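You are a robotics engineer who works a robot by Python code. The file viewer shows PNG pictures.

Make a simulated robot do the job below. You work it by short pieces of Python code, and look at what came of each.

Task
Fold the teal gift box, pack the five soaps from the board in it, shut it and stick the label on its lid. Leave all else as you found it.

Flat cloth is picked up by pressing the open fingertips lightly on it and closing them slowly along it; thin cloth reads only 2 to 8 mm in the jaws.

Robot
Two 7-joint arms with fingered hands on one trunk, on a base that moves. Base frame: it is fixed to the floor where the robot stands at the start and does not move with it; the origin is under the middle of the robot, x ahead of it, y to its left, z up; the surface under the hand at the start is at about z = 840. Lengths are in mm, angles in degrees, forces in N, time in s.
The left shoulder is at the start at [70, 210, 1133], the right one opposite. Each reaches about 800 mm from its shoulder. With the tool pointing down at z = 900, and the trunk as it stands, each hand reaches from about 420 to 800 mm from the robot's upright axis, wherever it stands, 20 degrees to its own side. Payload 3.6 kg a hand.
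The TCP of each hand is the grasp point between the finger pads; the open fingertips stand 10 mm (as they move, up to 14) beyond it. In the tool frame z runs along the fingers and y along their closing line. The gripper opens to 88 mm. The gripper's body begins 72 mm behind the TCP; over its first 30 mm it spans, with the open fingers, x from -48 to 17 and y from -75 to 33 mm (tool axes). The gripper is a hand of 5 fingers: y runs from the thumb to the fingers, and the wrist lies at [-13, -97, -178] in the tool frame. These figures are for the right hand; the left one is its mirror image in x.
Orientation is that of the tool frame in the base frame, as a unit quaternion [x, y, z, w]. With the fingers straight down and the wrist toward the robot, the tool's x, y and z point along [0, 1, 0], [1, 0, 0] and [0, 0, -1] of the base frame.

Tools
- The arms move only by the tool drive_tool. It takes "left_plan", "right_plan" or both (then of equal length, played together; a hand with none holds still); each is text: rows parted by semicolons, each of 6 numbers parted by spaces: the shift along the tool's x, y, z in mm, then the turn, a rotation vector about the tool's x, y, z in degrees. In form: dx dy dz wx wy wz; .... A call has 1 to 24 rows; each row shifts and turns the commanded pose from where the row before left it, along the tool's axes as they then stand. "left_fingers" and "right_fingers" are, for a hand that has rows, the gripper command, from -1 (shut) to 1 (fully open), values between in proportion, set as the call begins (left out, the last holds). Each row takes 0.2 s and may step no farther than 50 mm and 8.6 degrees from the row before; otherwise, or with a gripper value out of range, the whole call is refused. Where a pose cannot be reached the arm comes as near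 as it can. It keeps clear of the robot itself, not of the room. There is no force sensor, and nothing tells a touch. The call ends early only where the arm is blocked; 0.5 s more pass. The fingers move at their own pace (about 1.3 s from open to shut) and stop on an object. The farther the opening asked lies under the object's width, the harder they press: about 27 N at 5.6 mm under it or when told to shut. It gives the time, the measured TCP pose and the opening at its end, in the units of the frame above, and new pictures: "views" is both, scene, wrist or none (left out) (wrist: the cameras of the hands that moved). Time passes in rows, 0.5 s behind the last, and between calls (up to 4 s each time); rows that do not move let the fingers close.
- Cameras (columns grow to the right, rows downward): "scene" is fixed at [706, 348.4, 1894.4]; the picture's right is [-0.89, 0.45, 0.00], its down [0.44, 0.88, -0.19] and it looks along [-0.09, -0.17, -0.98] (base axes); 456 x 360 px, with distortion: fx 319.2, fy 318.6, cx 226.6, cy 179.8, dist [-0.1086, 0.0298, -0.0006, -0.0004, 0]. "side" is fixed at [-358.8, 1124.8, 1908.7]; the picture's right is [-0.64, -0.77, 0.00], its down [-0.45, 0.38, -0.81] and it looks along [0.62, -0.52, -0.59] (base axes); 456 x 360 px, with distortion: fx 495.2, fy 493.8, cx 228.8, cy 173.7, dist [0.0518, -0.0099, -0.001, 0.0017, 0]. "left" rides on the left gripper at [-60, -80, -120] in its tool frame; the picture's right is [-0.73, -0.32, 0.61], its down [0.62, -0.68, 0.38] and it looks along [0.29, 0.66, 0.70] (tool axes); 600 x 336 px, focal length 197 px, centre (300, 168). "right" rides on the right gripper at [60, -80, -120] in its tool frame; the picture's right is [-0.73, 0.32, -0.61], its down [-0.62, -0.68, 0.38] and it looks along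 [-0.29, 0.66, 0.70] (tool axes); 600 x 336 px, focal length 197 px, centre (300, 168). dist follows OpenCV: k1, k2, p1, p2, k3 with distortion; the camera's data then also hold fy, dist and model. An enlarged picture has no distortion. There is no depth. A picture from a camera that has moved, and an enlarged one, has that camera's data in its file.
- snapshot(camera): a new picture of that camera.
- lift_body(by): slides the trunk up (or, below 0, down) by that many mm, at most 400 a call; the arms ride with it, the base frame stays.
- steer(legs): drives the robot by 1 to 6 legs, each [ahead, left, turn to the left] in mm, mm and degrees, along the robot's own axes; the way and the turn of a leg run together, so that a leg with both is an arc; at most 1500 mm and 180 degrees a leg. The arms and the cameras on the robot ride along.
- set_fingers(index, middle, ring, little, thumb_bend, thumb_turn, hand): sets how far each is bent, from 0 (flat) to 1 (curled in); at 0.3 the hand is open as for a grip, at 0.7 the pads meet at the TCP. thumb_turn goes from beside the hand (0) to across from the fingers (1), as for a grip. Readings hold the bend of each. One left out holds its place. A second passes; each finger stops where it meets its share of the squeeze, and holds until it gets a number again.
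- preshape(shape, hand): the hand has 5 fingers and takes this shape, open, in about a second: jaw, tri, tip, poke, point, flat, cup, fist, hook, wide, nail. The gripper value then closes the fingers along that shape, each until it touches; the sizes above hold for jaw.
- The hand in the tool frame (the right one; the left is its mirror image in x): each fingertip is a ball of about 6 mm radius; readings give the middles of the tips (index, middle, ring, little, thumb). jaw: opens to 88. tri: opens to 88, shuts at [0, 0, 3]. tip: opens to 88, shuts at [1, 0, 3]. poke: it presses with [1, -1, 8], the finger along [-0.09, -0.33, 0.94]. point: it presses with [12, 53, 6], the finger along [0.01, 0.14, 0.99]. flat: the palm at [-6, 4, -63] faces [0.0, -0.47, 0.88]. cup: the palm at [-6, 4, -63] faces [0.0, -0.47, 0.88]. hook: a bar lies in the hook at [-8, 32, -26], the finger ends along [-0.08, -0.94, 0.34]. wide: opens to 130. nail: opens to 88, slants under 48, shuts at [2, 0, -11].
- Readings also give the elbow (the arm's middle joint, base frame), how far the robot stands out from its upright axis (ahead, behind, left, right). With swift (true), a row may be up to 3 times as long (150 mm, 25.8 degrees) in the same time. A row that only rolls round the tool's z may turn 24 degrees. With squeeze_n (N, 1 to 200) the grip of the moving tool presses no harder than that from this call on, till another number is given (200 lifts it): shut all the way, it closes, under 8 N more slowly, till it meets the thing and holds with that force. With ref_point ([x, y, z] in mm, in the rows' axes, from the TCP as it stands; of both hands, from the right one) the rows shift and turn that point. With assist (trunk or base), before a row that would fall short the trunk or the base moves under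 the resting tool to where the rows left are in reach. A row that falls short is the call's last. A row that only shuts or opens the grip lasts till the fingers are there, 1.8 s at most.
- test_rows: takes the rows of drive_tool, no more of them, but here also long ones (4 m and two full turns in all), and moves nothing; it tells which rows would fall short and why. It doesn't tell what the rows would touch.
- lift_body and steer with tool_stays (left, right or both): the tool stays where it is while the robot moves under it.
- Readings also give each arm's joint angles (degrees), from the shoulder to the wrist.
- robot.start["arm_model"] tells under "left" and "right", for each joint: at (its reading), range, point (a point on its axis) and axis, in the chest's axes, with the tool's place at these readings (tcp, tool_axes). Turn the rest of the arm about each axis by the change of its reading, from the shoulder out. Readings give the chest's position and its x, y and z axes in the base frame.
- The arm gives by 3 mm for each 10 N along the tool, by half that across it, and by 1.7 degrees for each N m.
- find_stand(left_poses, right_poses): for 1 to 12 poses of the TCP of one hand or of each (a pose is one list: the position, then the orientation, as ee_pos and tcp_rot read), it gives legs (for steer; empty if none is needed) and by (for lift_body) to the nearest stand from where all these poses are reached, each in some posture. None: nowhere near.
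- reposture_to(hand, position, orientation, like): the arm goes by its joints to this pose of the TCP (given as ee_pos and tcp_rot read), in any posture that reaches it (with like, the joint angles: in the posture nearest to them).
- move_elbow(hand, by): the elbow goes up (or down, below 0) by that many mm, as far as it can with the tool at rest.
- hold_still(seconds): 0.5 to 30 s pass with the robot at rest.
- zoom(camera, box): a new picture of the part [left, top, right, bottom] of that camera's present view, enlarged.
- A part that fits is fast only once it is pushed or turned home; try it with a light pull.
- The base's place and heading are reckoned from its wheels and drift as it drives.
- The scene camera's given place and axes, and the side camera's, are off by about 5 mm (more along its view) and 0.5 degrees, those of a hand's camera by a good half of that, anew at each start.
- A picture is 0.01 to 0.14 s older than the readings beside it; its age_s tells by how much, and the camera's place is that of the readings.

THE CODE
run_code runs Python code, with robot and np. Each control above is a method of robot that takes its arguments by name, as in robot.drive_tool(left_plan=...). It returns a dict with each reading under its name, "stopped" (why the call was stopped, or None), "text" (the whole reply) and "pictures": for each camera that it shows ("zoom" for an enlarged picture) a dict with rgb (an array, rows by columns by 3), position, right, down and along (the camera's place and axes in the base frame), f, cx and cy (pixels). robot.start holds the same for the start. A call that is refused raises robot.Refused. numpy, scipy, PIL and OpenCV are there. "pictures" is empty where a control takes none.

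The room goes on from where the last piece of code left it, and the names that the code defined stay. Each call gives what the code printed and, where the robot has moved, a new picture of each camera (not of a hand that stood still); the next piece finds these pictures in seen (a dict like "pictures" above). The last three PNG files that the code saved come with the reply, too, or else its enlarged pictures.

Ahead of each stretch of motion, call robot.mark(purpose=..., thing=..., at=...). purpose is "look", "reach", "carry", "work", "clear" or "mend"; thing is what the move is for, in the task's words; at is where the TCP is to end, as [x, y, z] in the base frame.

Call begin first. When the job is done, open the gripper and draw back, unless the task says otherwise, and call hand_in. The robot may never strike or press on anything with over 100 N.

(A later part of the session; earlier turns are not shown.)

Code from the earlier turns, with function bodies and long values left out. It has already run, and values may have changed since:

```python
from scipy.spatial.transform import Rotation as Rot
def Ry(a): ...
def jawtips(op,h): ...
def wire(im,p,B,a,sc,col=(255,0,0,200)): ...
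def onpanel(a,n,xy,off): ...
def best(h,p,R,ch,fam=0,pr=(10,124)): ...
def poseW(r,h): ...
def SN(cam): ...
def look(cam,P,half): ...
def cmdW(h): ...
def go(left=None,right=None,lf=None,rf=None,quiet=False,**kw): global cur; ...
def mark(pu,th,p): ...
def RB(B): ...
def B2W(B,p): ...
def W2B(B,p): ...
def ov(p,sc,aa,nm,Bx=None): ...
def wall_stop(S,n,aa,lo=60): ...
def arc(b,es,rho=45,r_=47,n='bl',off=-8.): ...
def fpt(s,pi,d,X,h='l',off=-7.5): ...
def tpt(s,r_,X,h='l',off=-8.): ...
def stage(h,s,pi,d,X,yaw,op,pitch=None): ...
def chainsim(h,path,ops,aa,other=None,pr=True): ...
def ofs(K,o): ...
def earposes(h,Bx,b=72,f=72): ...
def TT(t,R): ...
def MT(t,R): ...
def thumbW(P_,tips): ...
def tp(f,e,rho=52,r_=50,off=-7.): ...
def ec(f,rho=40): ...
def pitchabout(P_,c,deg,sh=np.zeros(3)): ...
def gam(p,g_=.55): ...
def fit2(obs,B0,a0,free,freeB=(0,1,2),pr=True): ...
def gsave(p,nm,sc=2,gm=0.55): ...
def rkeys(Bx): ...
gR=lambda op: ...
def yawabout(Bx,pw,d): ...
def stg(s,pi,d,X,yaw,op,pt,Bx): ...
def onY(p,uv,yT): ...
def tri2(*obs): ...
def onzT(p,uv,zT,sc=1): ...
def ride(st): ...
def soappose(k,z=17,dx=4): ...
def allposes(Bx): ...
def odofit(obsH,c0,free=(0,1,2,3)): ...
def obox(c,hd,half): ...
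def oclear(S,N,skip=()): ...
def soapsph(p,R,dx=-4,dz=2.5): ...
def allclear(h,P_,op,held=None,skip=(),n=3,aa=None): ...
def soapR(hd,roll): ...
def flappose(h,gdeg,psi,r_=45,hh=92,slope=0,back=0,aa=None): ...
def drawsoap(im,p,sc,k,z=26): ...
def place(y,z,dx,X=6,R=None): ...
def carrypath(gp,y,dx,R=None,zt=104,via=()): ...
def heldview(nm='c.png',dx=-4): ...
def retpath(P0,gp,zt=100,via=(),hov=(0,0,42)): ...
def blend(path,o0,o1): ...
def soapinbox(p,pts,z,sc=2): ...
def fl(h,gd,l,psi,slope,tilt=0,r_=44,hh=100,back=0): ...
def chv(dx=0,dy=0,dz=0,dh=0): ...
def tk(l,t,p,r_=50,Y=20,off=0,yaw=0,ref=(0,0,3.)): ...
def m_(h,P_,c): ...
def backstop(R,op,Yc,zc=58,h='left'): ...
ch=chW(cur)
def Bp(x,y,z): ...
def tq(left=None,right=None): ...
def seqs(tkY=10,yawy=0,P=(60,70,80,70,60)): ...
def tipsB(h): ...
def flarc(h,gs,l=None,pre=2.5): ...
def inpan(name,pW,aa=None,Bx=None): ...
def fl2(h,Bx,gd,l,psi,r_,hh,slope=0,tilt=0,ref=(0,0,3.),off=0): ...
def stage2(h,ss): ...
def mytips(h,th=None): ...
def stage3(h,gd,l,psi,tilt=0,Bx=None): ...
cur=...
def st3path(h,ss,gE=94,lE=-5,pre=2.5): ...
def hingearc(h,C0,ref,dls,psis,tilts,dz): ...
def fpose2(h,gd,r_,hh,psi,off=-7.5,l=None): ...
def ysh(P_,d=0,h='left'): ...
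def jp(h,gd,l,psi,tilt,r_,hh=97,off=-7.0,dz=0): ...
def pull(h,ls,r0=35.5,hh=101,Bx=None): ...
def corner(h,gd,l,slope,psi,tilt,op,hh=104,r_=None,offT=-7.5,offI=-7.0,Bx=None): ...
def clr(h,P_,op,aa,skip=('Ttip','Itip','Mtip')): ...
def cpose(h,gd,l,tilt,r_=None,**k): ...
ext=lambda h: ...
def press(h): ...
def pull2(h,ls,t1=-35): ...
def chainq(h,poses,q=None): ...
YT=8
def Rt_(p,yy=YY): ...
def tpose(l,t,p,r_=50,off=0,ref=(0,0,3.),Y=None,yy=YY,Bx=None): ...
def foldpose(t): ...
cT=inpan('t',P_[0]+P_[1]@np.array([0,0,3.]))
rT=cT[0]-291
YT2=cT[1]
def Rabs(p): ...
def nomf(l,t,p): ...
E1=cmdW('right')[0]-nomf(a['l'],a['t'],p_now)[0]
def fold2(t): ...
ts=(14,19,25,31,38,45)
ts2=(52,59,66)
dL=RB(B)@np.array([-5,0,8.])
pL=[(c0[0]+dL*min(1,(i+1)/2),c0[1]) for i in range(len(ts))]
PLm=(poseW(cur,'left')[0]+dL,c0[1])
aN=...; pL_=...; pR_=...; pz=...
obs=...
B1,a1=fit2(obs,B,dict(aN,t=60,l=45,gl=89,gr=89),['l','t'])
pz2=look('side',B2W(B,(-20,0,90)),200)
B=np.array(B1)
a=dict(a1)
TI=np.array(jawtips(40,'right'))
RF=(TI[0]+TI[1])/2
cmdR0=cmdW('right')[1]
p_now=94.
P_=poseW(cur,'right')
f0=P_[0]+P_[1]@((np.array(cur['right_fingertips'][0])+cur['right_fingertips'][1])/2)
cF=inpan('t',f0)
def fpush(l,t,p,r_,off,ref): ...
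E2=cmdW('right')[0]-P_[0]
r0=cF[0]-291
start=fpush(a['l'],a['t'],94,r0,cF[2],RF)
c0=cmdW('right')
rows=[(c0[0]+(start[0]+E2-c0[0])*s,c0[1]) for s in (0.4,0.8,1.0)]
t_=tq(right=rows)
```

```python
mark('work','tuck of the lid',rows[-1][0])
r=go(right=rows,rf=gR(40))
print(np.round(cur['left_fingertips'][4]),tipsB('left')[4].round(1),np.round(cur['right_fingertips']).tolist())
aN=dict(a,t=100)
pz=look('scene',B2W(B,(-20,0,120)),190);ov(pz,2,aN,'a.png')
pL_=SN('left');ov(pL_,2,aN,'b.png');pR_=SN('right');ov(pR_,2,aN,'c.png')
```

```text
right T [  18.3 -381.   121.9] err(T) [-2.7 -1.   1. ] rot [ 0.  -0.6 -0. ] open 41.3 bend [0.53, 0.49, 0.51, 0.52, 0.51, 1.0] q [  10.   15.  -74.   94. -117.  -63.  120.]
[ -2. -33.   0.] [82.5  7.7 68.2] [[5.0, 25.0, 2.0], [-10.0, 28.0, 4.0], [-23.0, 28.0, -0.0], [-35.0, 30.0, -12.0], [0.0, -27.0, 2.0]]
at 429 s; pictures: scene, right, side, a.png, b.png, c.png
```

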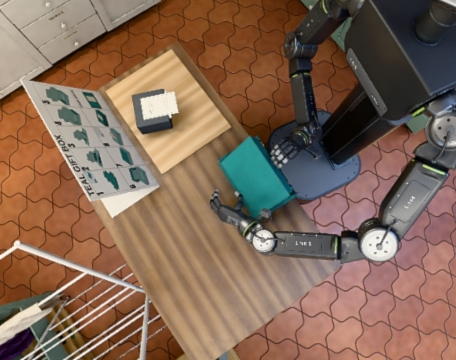

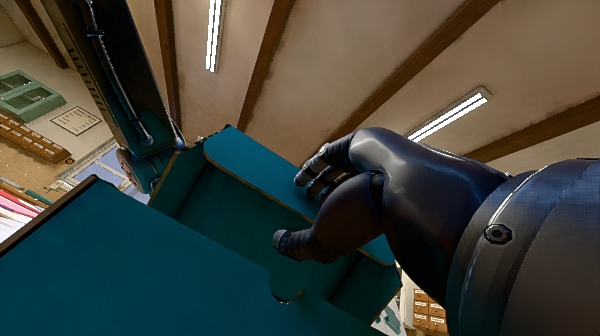

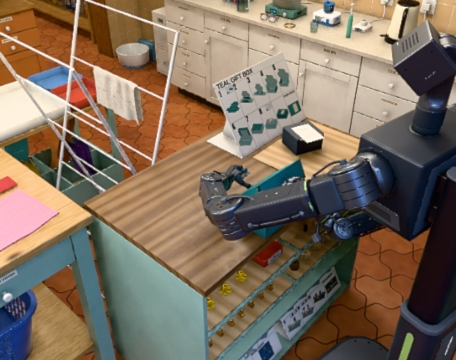

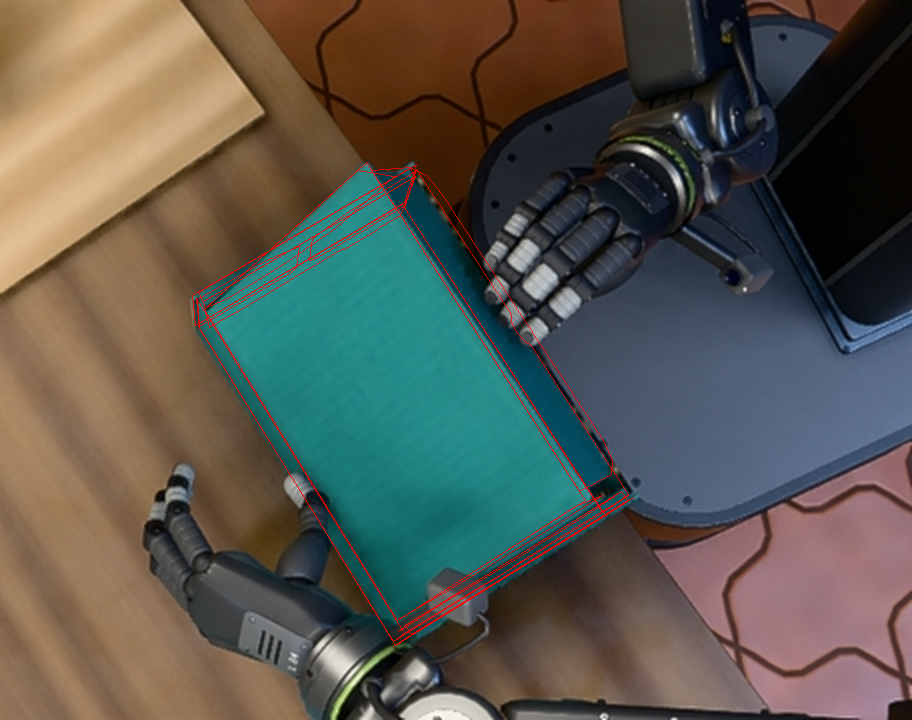

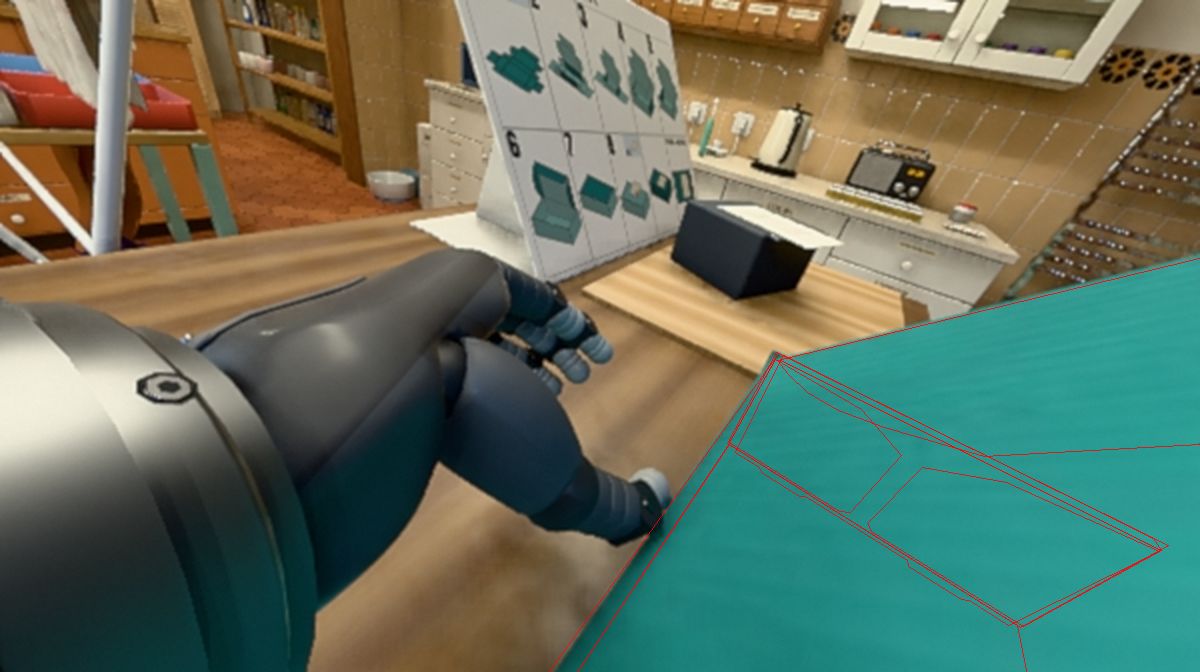

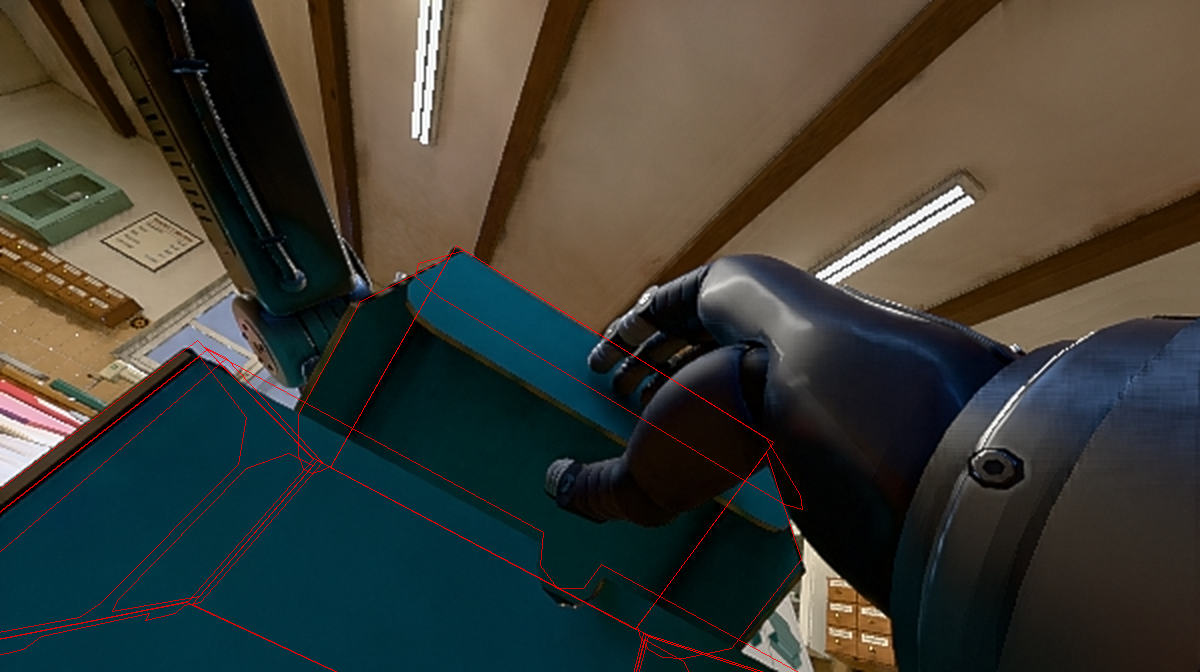

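```python
obs=[(pz,2,'sr',(75.5,-185.5),(193,298)),(pz,2,'l',(291,-103),(366,164)),(pz,2,'sl',(-75.5,185.5),(637,496)),(pz,2,'sr',(-75.5,-185.5),(413,163)),(pz,2,'t',(351,92),(609,466)),
(pL_,2,'sr',(75.5,-185.5),(775,351)),(pR_,2,'sl',(-75.5,185.5),(190,349)),(pR_,2,'gl',(262,164.5),(355,303)),(pR_,2,'gr',(262,-164.5),(805,570)),(pR_,2,'l',(291,103),(455,249)),(pR_,2,'t',(351,92),(408,303)),(pR_,2,'t',(351,-92),(786,530))]
B1,a1=fit2(obs,B,dict(aN,t=108),['l','t'])
ov(pz,2,a1,'a.png',B1);im=gsave(pR_,'c.png',2,0.6);wire(im,pR_,B1,a1,2).save('c.png')
P_=poseW(cur,'right');print([inpan('t',P_[0]+P_[1]@np.array(t_),a1,B1).round(1).tolist() for t_ in cur['right_fingertips']])
```

```text
B [  77.5 -391.2   -2.5] {'l': np.float64(44.8), 't': np.float64(108.6)} res mm [0.7 1.4 1.3 1.1 4.  0.7 4.6 1.  1.5 2.8 2.1 1.8]
[[330.3, 13.4, -11.4], [325.2, -0.8, -8.3], [326.4, -14.5, -9.2], [327.4, -29.4, -17.5], [378.4, 8.0, 8.2]]
at 429 s; pictures: a.png, c.png
```

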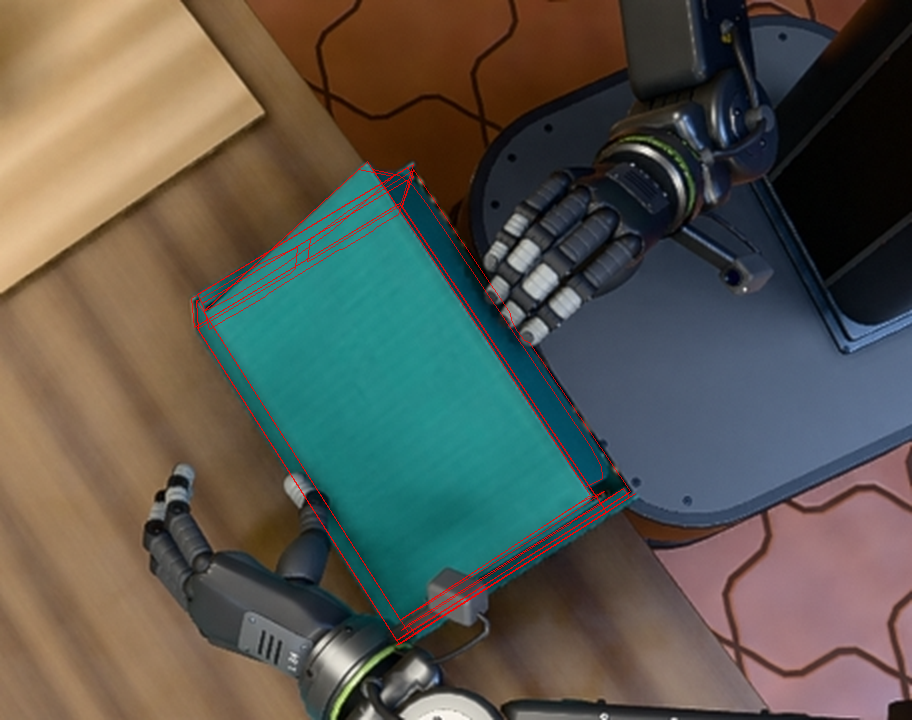

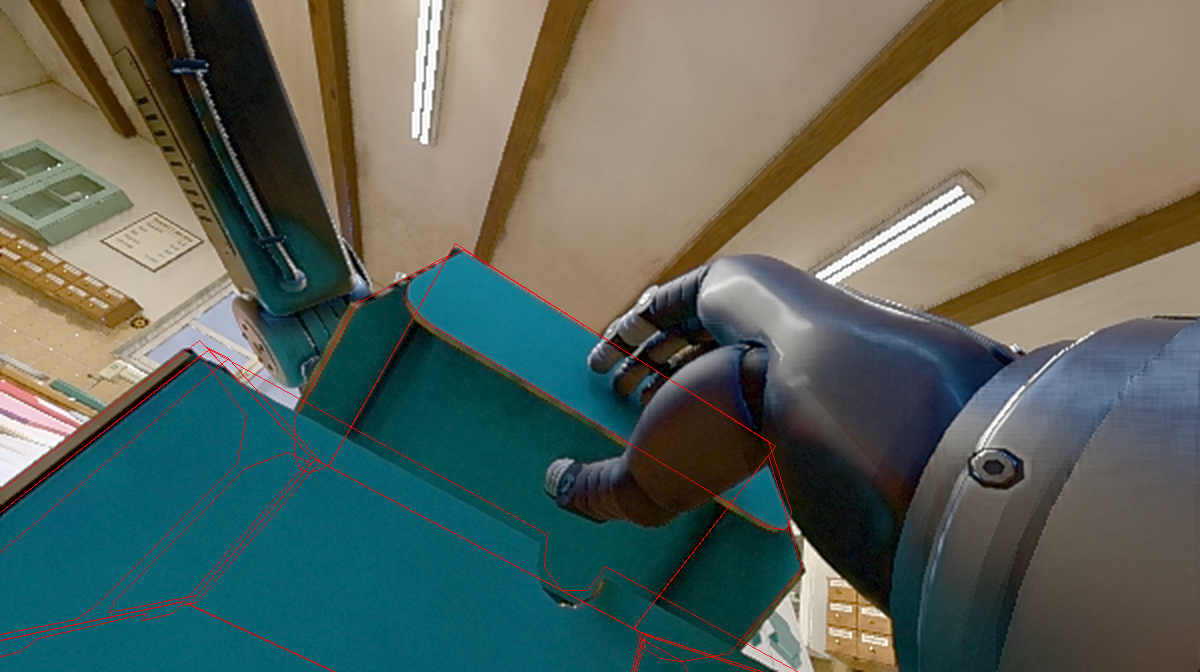

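```python
B=np.array(B1);a=dict(a1)
crW=B2W(B,onpanel(a,'l',(291,YT),0));ax=RB(B)@np.array([0,1.,0])
c0=cmdW('right')
def rotab(P_,c,deg):
    Rr=Rot.from_rotvec(ax*np.radians(deg)).as_matrix();return (c+Rr@(P_[0]-c),Rr@P_[1])
rows=[rotab(c0,crW,d) for d in (7,15,23,31,38,44)]
def pol(pW,aa=None):
    q=inpan('l',pW,aa);return (round(float(np.hypot(q[0]-291,q[2]))),round(float(np.degrees(np.arctan2(q[2],q[0]-291)))))
for Q_ in rows: print(W2B(B,Q_[0]).round(0),'thumb',pol(Q_[0]+Q_[1]@TI[4]),'mid',pol(Q_[0]+Q_[1]@TI[1]),round(best('right',*Q_,ch)[0]))
e=rows[-1];rows.append((e[0]+RB(B)@np.array([3,0,22.]),e[1]));Q_=rows[-1];print('thumb',pol(Q_[0]+Q_[1]@TI[4]),'mid',pol(Q_[0]+Q_[1]@TI[1]),round(best('right',*Q_,ch)[0]))
for t in (50,65,80): print(t,clr('right',rows[-2],40,dict(a,t=t),skip=()),clr('right',rows[-1],40,dict(a,t=t),skip=()))
t_=tq(right=rows);print(t_)
```

```text
[-63.   9. 125.] thumb (87, 108) mid (37, 93) 30
[-70.   9. 130.] thumb (87, 100) mid (37, 85) 31
[-76.   9. 136.] thumb (87, 92) mid (37, 77) 27
[-81.   9. 144.] thumb (87, 84) mid (37, 69) 21
[-85.   9. 150.] thumb (87, 77) mid (37, 62) 17
[-87.   9. 156.] thumb (87, 71) mid (37, 56) 13
thumb (77, 58) mid (36, 21) 10
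50 (-6, 't:Itip') (7, 't:Ttip')
65 (-2, 't:Rtip') (7, 't:Ttip')
80 (7, 't:Rtip') (22, 't:Ttip')
['every row is in reach']
at 429 s; pictures: scene, side
```

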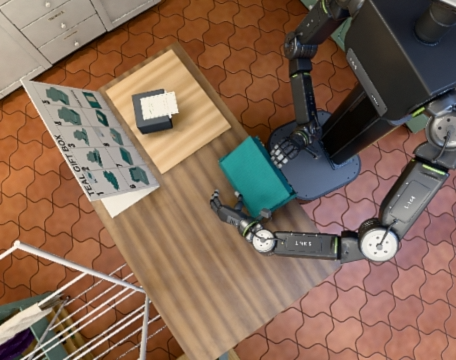

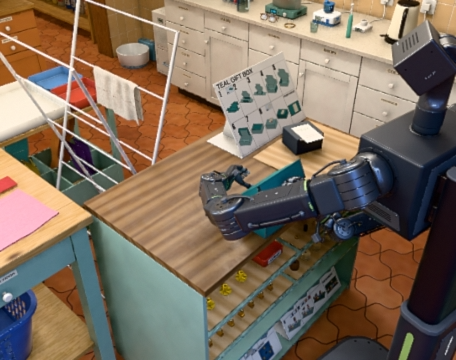

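```python
rows[-1]=(e[0]+RB(B)@np.array([0,0,22.]),e[1])
mark('reach','tuck of the lid',rows[-1][0])
r=go(right=rows)
aN=dict(a,t=70)
pz=look('scene',B2W(B,(-20,0,120)),190);ov(pz,2,aN,'a.png')
pR_=SN('right');im=gsave(pR_,'c.png',2,0.7);wire(im,pR_,B,aN,2).save('c.png')
pL_=SN('left');ov(pL_,2,aN,'b.png')
```

```text
right T [ -11.2 -379.3  177.9] err(T) [-1.7 -0.5 -0.5] rot [0.  0.2 0.1] open 39.7 bend [0.52, 0.51, 0.52, 0.52, 0.51, 1.0] q [ -3.   6. -60. 134. -47. -64.  47.]
at 431 s; pictures: scene, right, side, a.png, c.png, b.png
```

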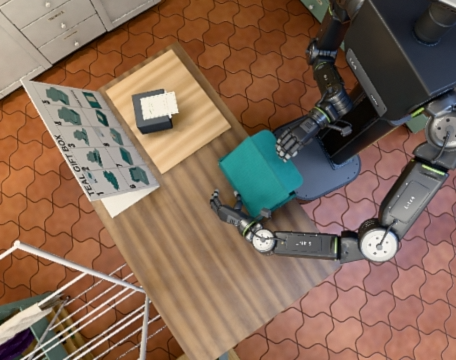

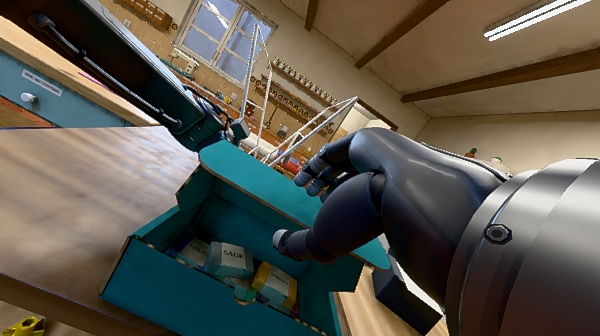

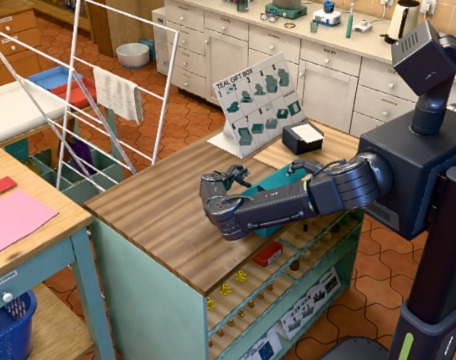

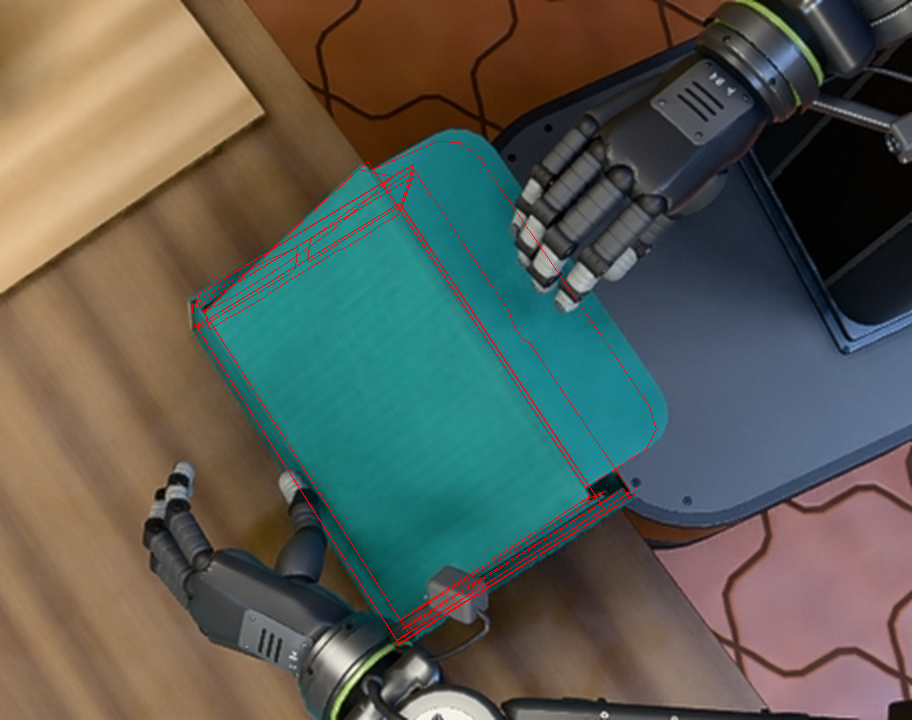

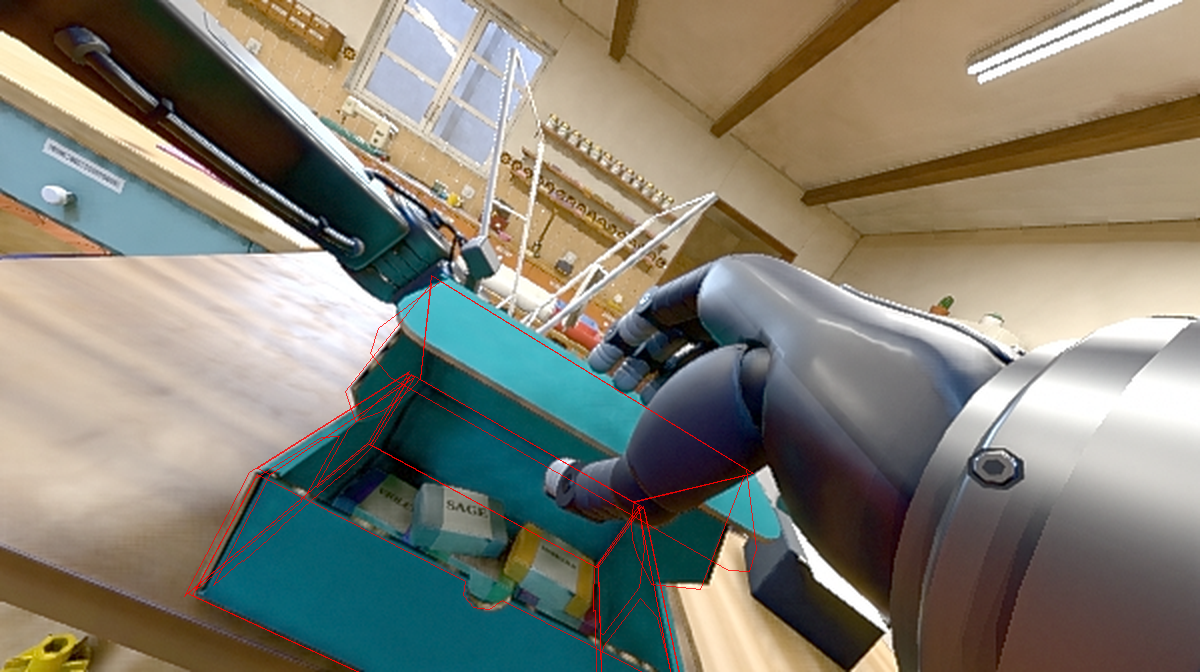

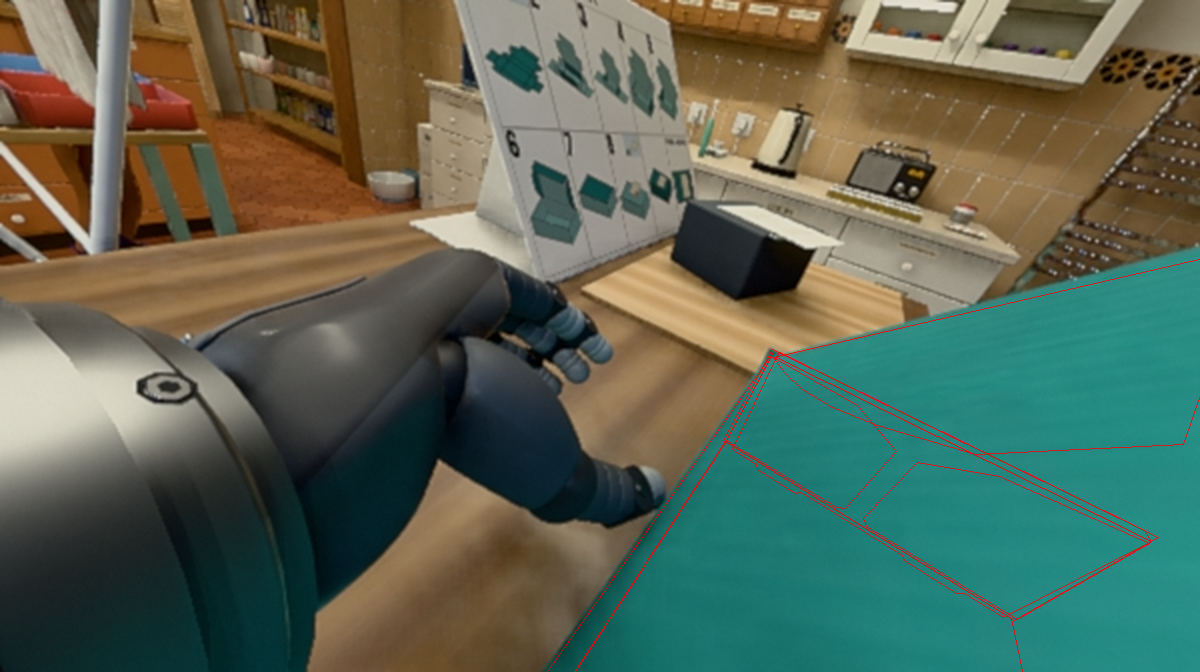

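```python
obs=[(pz,2,'sr',(75.5,-185.5),(189,301)),(pz,2,'l',(291,-103),(362,165)),(pz,2,'sl',(-75.5,185.5),(634,497)),(pz,2,'t',(356,-80),(474,133)),(pz,2,'t',(351,92),(666,427)),
(pL_,2,'sr',(75.5,-185.5),(771,349)),(pR_,2,'sl',(-75.5,185.5),(254,470)),(pR_,2,'sl',(-75.5,113.5),(193,595)),(pR_,2,'gr',(262,-164.5),(708,583)),(pR_,2,'l',(291,103),(435,276)),(pR_,2,'t',(351,92),(396,315)),(pR_,2,'t',(351,-92),(779,534))]
B1,a1=fit2(obs,B,dict(aN,t=56),['l','t'])
B=np.array(B1);a=dict(a1)
print('left thumb',tipsB('left')[4].round(1))
TI=np.array(cur['right_fingertips'],float);Rc=cmdW('right')[1];E3=cmdW('right')[0]-poseW(cur,'right')[0]
def thp(l,t,r_,off=-7.5,R=None):
    R=Rc if R is None else R
    pt=onpanel(dict(a,l=l,t=t),'t',(291+r_,YT),off);return (B2W(B,pt)-R@TI[4],R)
def fgap(P_,l): return [(round(-inpan('l',P_[0]+P_[1]@TI[i],dict(a,l=l))[2]-7.5,1),round(inpan('l',P_[0]+P_[1]@TI[i],dict(a,l=l))[0]-146)) for i in (0,1,2)]
for l,t,r_ in ((44,56,44),(44,85,42),(44,112,40),(55,113,40),(60,113,40),(66,112,40),(72,106,40),(76,101,40)):
    P_=thp(l,t,r_);print(l,t,W2B(B,P_[0]).round(0),fgap(P_,l),clr('right',P_,40,dict(a,l=l,t=t),skip=('Ttip','Itip','Mtip','Rtip')),W2B(B,P_[0]+P_[1]@TI[4]).round(0),round(best('right',*P_,ch)[0]))
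```

```text
B [  79.3 -391.9   -2.5] {'l': np.float64(43.4), 't': np.float64(54.0)} res mm [1.  0.8 1.5 8.6 2.9 1.1 1.3 2.1 2.6 3.1 1.3 3.1]
left thumb [82.8  2.6 65.3]
44 56 [-52.   8. 197.] [(np.float64(14.0), 171), (np.float64(13.4), 168), (np.float64(12.7), 169)] (13, 't:Tmid') [-71.   8. 178.] 12
44 85 [-45.   8. 176.] [(np.float64(5.1), 152), (np.float64(4.5), 149), (np.float64(3.8), 150)] (11, 'l:Ltip') [-64.   8. 157.] 16
44 112 [-30.   8. 163.] [(np.float64(6.4), 133), (np.float64(5.8), 130), (np.float64(5.1), 130)] (6, 'l:Ltip') [-50.   8. 144.] 19
55 113 [-41.   8. 138.] [(np.float64(4.7), 122), (np.float64(3.6), 119), (np.float64(3.1), 120)] (6, 'l:Ltip') [-60.   8. 119.] 22
60 113 [-44.   8. 126.] [(np.float64(3.3), 117), (np.float64(1.9), 114), (np.float64(1.4), 116)] (5, 'l:Ltip') [-64.   8. 107.] 23
66 112 [-48.   8. 112.] [(np.float64(0.8), 113), (np.float64(-0.8), 110), (np.float64(-1.1), 111)] (3, 'l:Ltip') [-67.   8.  93.] 24
72 106 [-53.   8.  98.] [(np.float64(-2.6), 112), (np.float64(-4.5), 110), (np.float64(-4.7), 111)] (1, 'l:Ltip') [-73.   8.  79.] 26
76 101 [-57.   8.  88.] [(np.float64(-4.9), 112), (np.float64(-7.0), 110), (np.float64(-7.1), 111)] (-1, 'l:Ltip') [-76.   8.  69.] 26
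at 431 s; pictures: none, as the robot has not moved
```

```python
YT=2
c0=cmdW('right')
def polP(l,rad,ang):
    pt=onpanel(dict(a,l=l,t=ang),'t',(291+rad,YT),0);return (B2W(B,pt)-Rc@TI[4],Rc)
L2=a['l']
k=[polP(L2,76,43),polP(L2,60,37),thp(L2,52,44),thp(L2,68,43,-7),thp(L2,84,41.5,-6.5),thp(L2+1,99,40,-6),thp(L2+3,110,39,-6),thp(51,113,39,-6),thp(56,114,39,-6)]
rows=ofs(k,E3)
for P_ in k[:3]: print(W2B(B,P_[0]).round(0),clr('right',P_,40,a,skip=()))
t_=tq(right=rows);print(t_)
if 'every row' in t_[0]:
    mark('work','tuck of the lid',thp(70,106,39)[0])
    r=go(right=rows)
    print(np.round(cur['left_fingertips'][4]),tipsB('left')[4].round(1),np.round(cur['right_fingertips']).tolist())
    aN=dict(a,t=113,l=56)
    pz=look('scene',B2W(B,(-20,0,120)),190);ov(pz,2,aN,'a.png')
    pR_=SN('right');im=gsave(pR_,'c.png',2,0.7);wire(im,pR_,B,aN,2).save('c.png')
    pL_=SN('left');ov(pL_,2,aN,'b.png')
```

```text
[-82.   2. 203.] (9, 't:Ttip')
[-65.   2. 208.] (9, 't:Ttip')
[-51.   2. 201.] (1, 't:Ttip')
['every row is in reach']
right T [  38.6 -389.9  137. ] err(T) [-3.1 -1.8  0.1] rot [0.1 0.1 0.1] open 40.3 bend [0.52, 0.51, 0.52, 0.52, 0.52, 1.0] q [  0.   7. -54. 123. -43. -54.  52.]
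[ -0. -30.   3.] [82.6  2.6 65.5] [[5.0, 27.0, 4.0], [-10.0, 26.0, 4.0], [-23.0, 26.0, -0.0], [-35.0, 30.0, -12.0], [-0.0, -27.0, 3.0]]
at 433 s; pictures: scene, right, side, a.png, c.png, b.png
```

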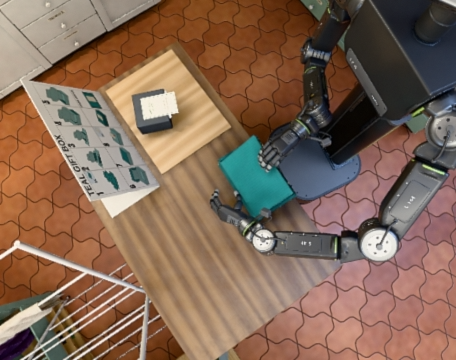

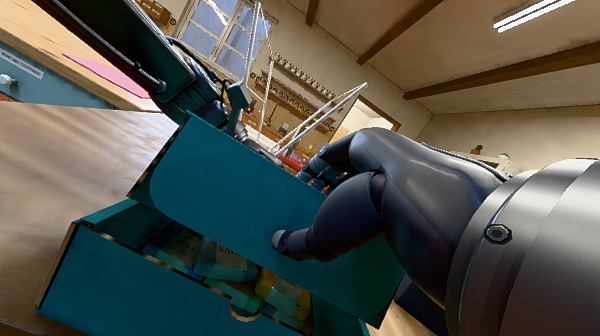

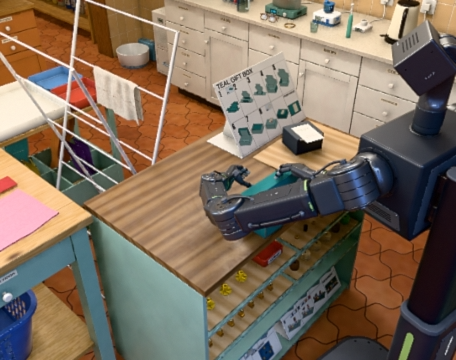

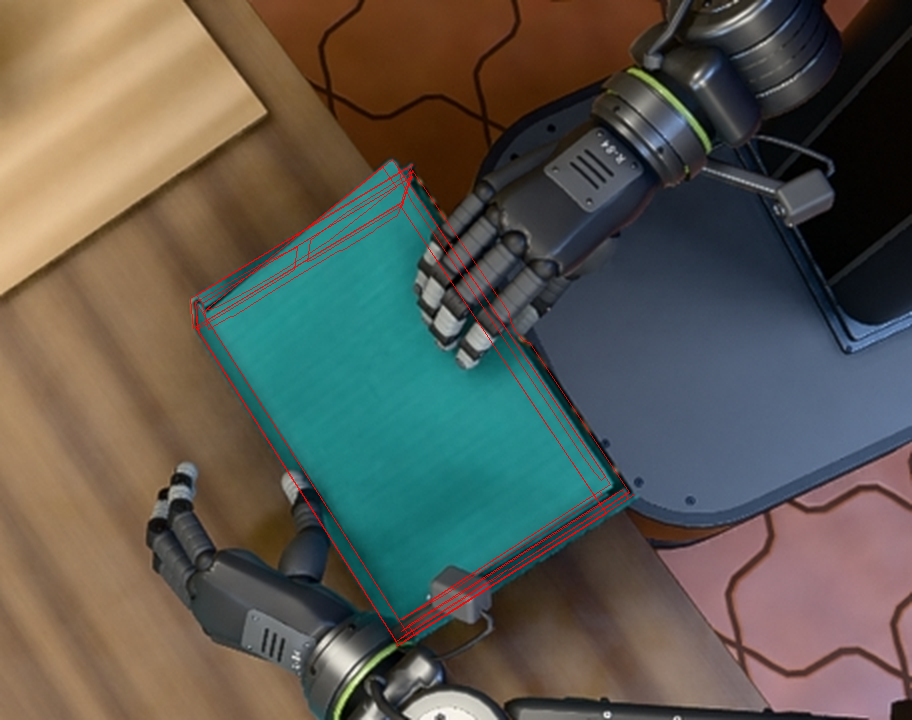

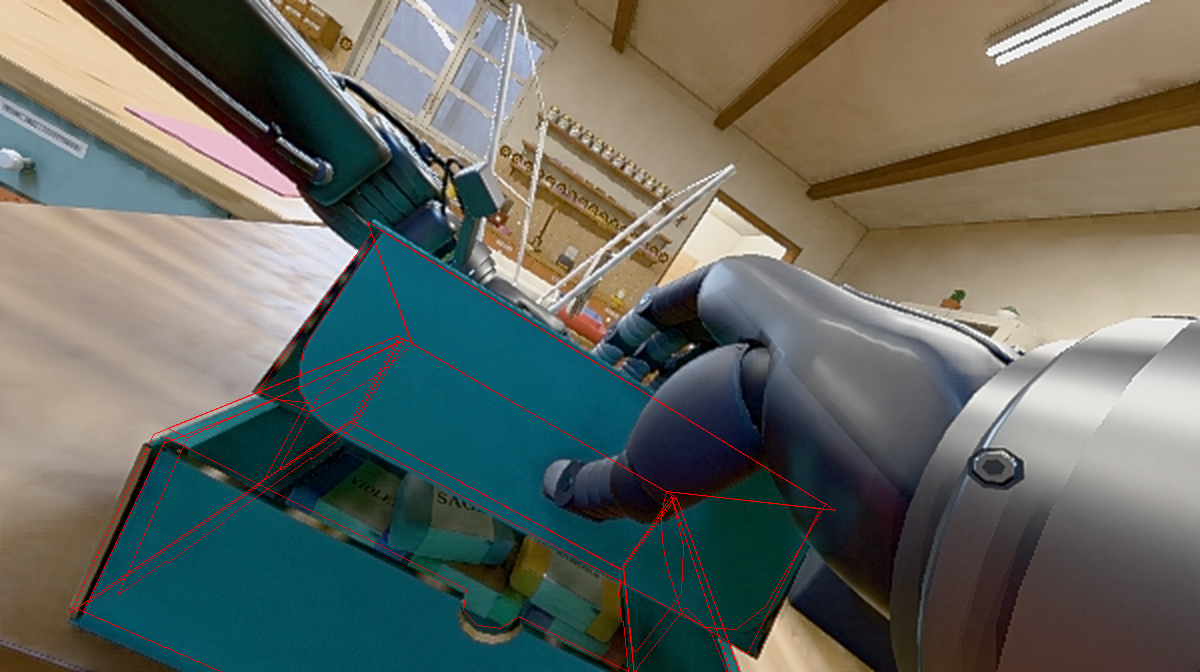

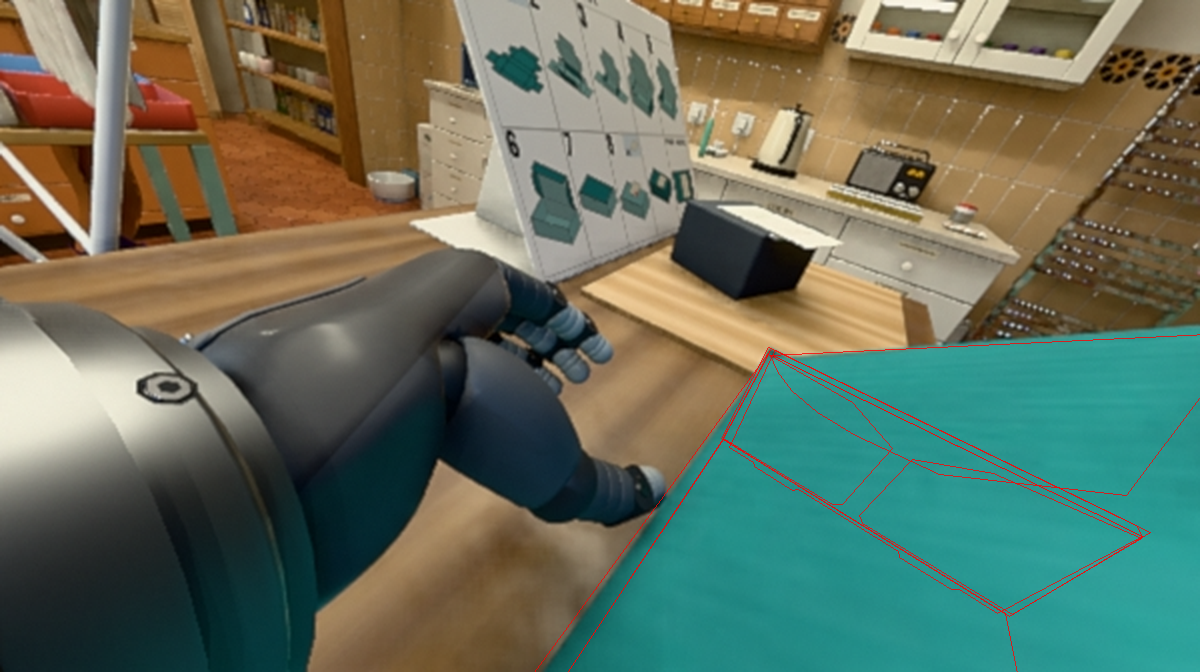

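```python
rows=ofs([thp(60,113.5,39,-6),thp(64,112.5,39,-6),thp(67,110,38.5,-6),thp(70,106,37.5,-6)],E3)
print([W2B(B,P_[0]+P_[1]@TI[4]).round(0).tolist() for P_ in rows],[fgap(P_,l)[1] for P_,l in zip(rows,(60,64,67,70))])
r=go(right=rows)
print(np.round(cur['left_fingertips'][4]),tipsB('left')[4].round(1),tipsB('right').round(1).tolist())
aN=dict(a,t=106,l=71)
pz=look('scene',B2W(B,(-20,0,100)),170);ov(pz,2,aN,'a.png')
pR_=SN('right');im=gsave(pR_,'c.png',2,0.7);im.save('b.png');wire(im,pR_,B,aN,2).save('c.png')
```

```text
[[-60.0, 3.0, 108.0], [-63.0, 3.0, 99.0], [-66.0, 3.0, 93.0], [-69.0, 3.0, 87.0]] [(np.float64(4.8), 112), (np.float64(2.9), 109), (np.float64(1.5), 108), (np.float64(0.4), 109)]
right T [  27.1 -389.   104.4] err(T) [-2.6 -1.4 -1.4] rot [-0.1 -0.2 -0. ] open 40.8 bend [0.52, 0.51, 0.51, 0.56, 0.51, 1.0] q [ -4.   8. -54. 120. -49. -49.  57.]
[ -0. -30.   3.] [82.8  2.7 65.6] [[-32.2, 6.1, 118.7], [-28.4, -6.6, 118.4], [-28.3, -22.3, 117.7], [-35.3, -35.6, 121.1], [-72.4, 1.0, 83.7]]
at 435 s; pictures: scene, right, side, a.png, b.png, c.png
```

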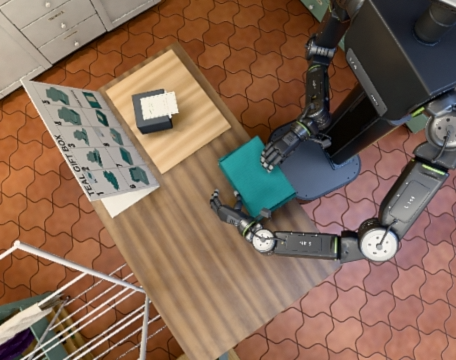

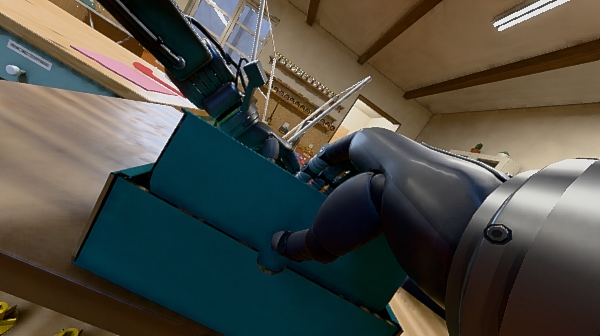

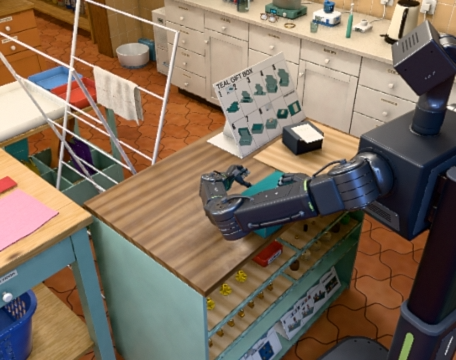

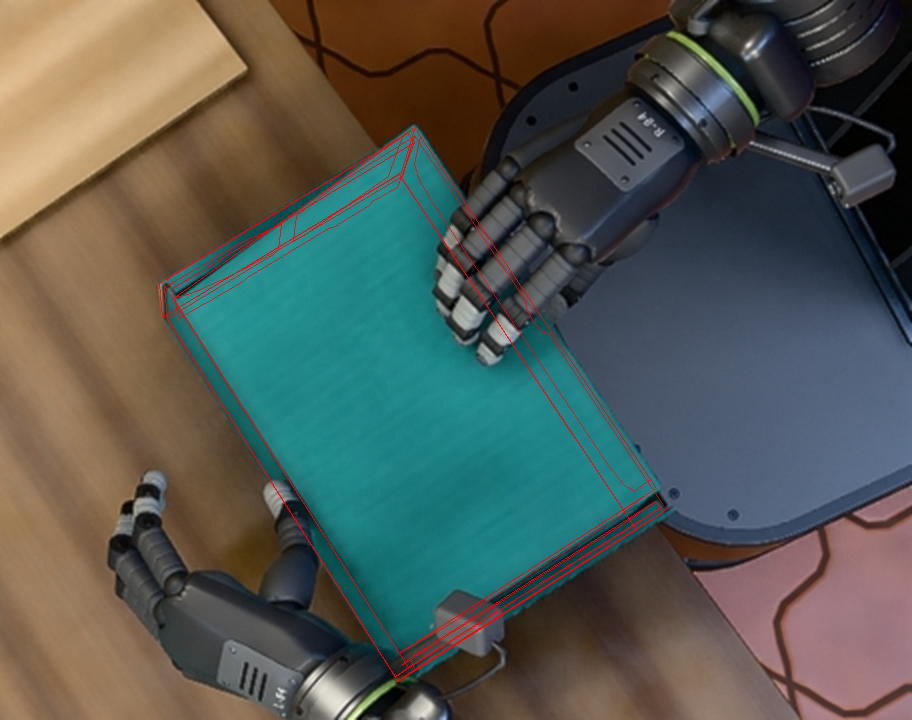

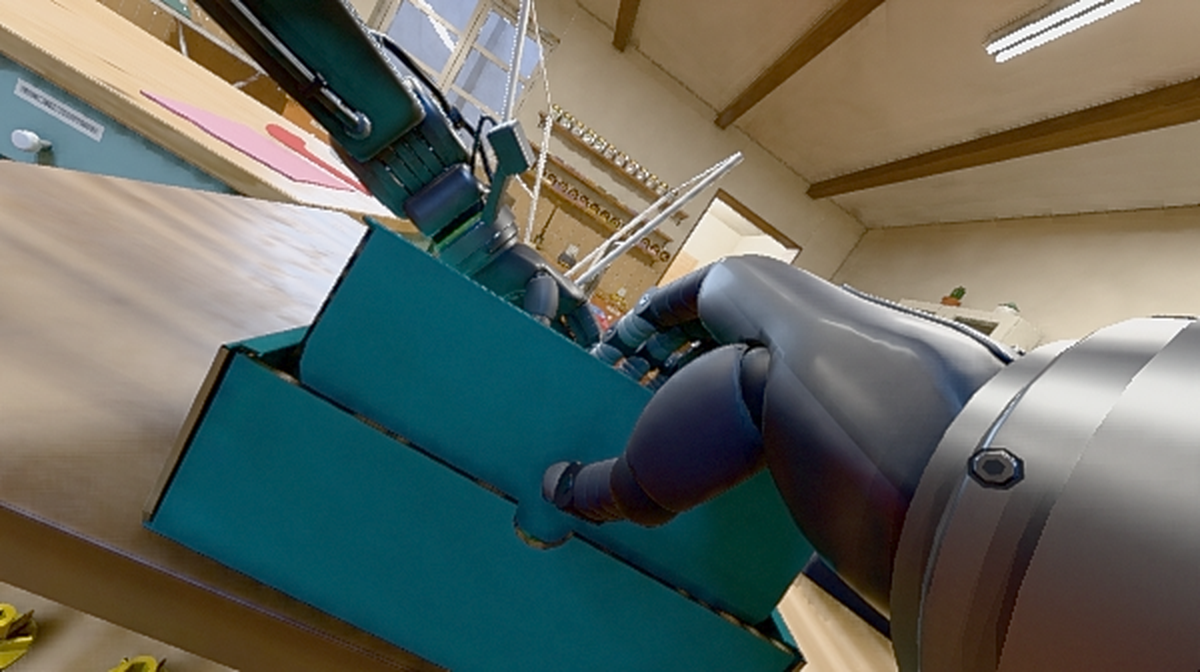

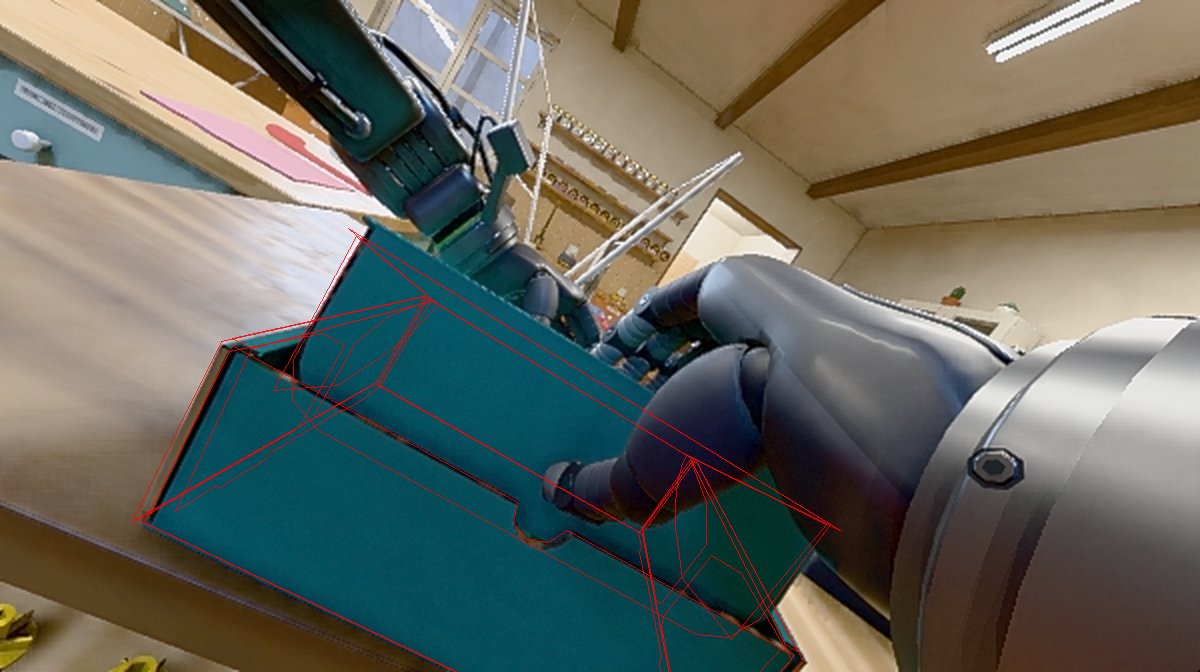

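```python
cmdR0=cmdW('right')[1];p_now=40.
T52=np.array(jawtips(52,'right'));Tn=np.array(cur['right_fingertips'],float)
P_=poseW(cur,'right');m0=W2B(B,P_[0]+P_[1]@Tn[1]);E4=cmdW('right')[0]-P_[0];print(m0,E4)
hp=np.array([74,0,73.5]);l0=69.9
def lidp(l,p,tip,dx=0):
    q=hp+Ry(-(l-l0))@(m0-hp)+[dx,0,0];R=Rabs(p)
    return (B2W(B,q)-R@tip+E4,R)
rows=[lidp(71,34,(Tn[1]+T52[1])/2),lidp(73,28,T52[1]),lidp(77,27,T52[1]),lidp(82,27,T52[1]),lidp(87,27,T52[1]),lidp(90.5,27,T52[1]),lidp(92.5,27,T52[1])]
for Q_,l in zip(rows,(71,73,77,82,87,90,91)):
    Q2=(Q_[0]-E4,Q_[1]);print(W2B(B,Q2[0]+Q2[1]@T52[1]).round(0),W2B(B,Q2[0]+Q2[1]@T52[4]).round(0),clr('right',Q2,52,dict(a,l=l,t=180-l),skip=('Itip','Mtip','Rtip','Ltip')),round(best('right',*Q2,ch)[0]))
t_=tq(right=rows);print(t_)
if 'every row' in t_[0]:
    mark('work','lid of the gift box',rows[-1][0])
    r=go(right=rows,rf=gR(52))
    print(tipsB('right').round(1).tolist())
    aN=dict(a,t=90,l=90)
    pz=look('scene',B2W(B,(-20,0,70)),170);ov(pz,2,aN,'a.png')
    pR_=SN('right');im=gsave(pR_,'b.png',2,0.7);wire(im,pR_,B,aN,2).save('c.png')
```

```text
[-28.4  -6.6 118.4] [2.4 1.7 1.4]
[-27.  -7. 118.] [-82.   1.  84.] (8, 'f:Ttip') 20
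[-31.  -7. 113.] [-89.   2.  85.] (11, 'l:Rmid') 14
[-33.  -7. 105.] [-92.   2.  79.] (11, 'l:Rmid') 14
[-36.  -7.  96.] [-94.   2.  70.] (11, 'l:Rmid') 16
[-37.  -7.  86.] [-96.   2.  60.] (11, 'l:Rmid') 17
[-38.  -7.  80.] [-96.   2.  53.] (10, 'l:Rmid') 18
[-38.  -7.  76.] [-97.   2.  49.] (8, 'l:Rmid') 19
['every row is in reach']
right T [  11.3 -387.2   67.4] err(T) [-2.2 -1.   0.5] rot [-0.2 -0.4 -0.2] open 53.6 bend [0.47, 0.44, 0.47, 0.51, 0.46, 1.0] q [ -4.   8. -53. 120. -37. -57.  52.]
[[-40.2, 8.7, 79.9], [-35.6, -5.9, 78.2], [-37.6, -21.0, 77.8], [-42.8, -34.8, 82.4], [-95.1, 2.1, 50.1]]
at 437 s; pictures: scene, right, side, a.png, b.png, c.png
```

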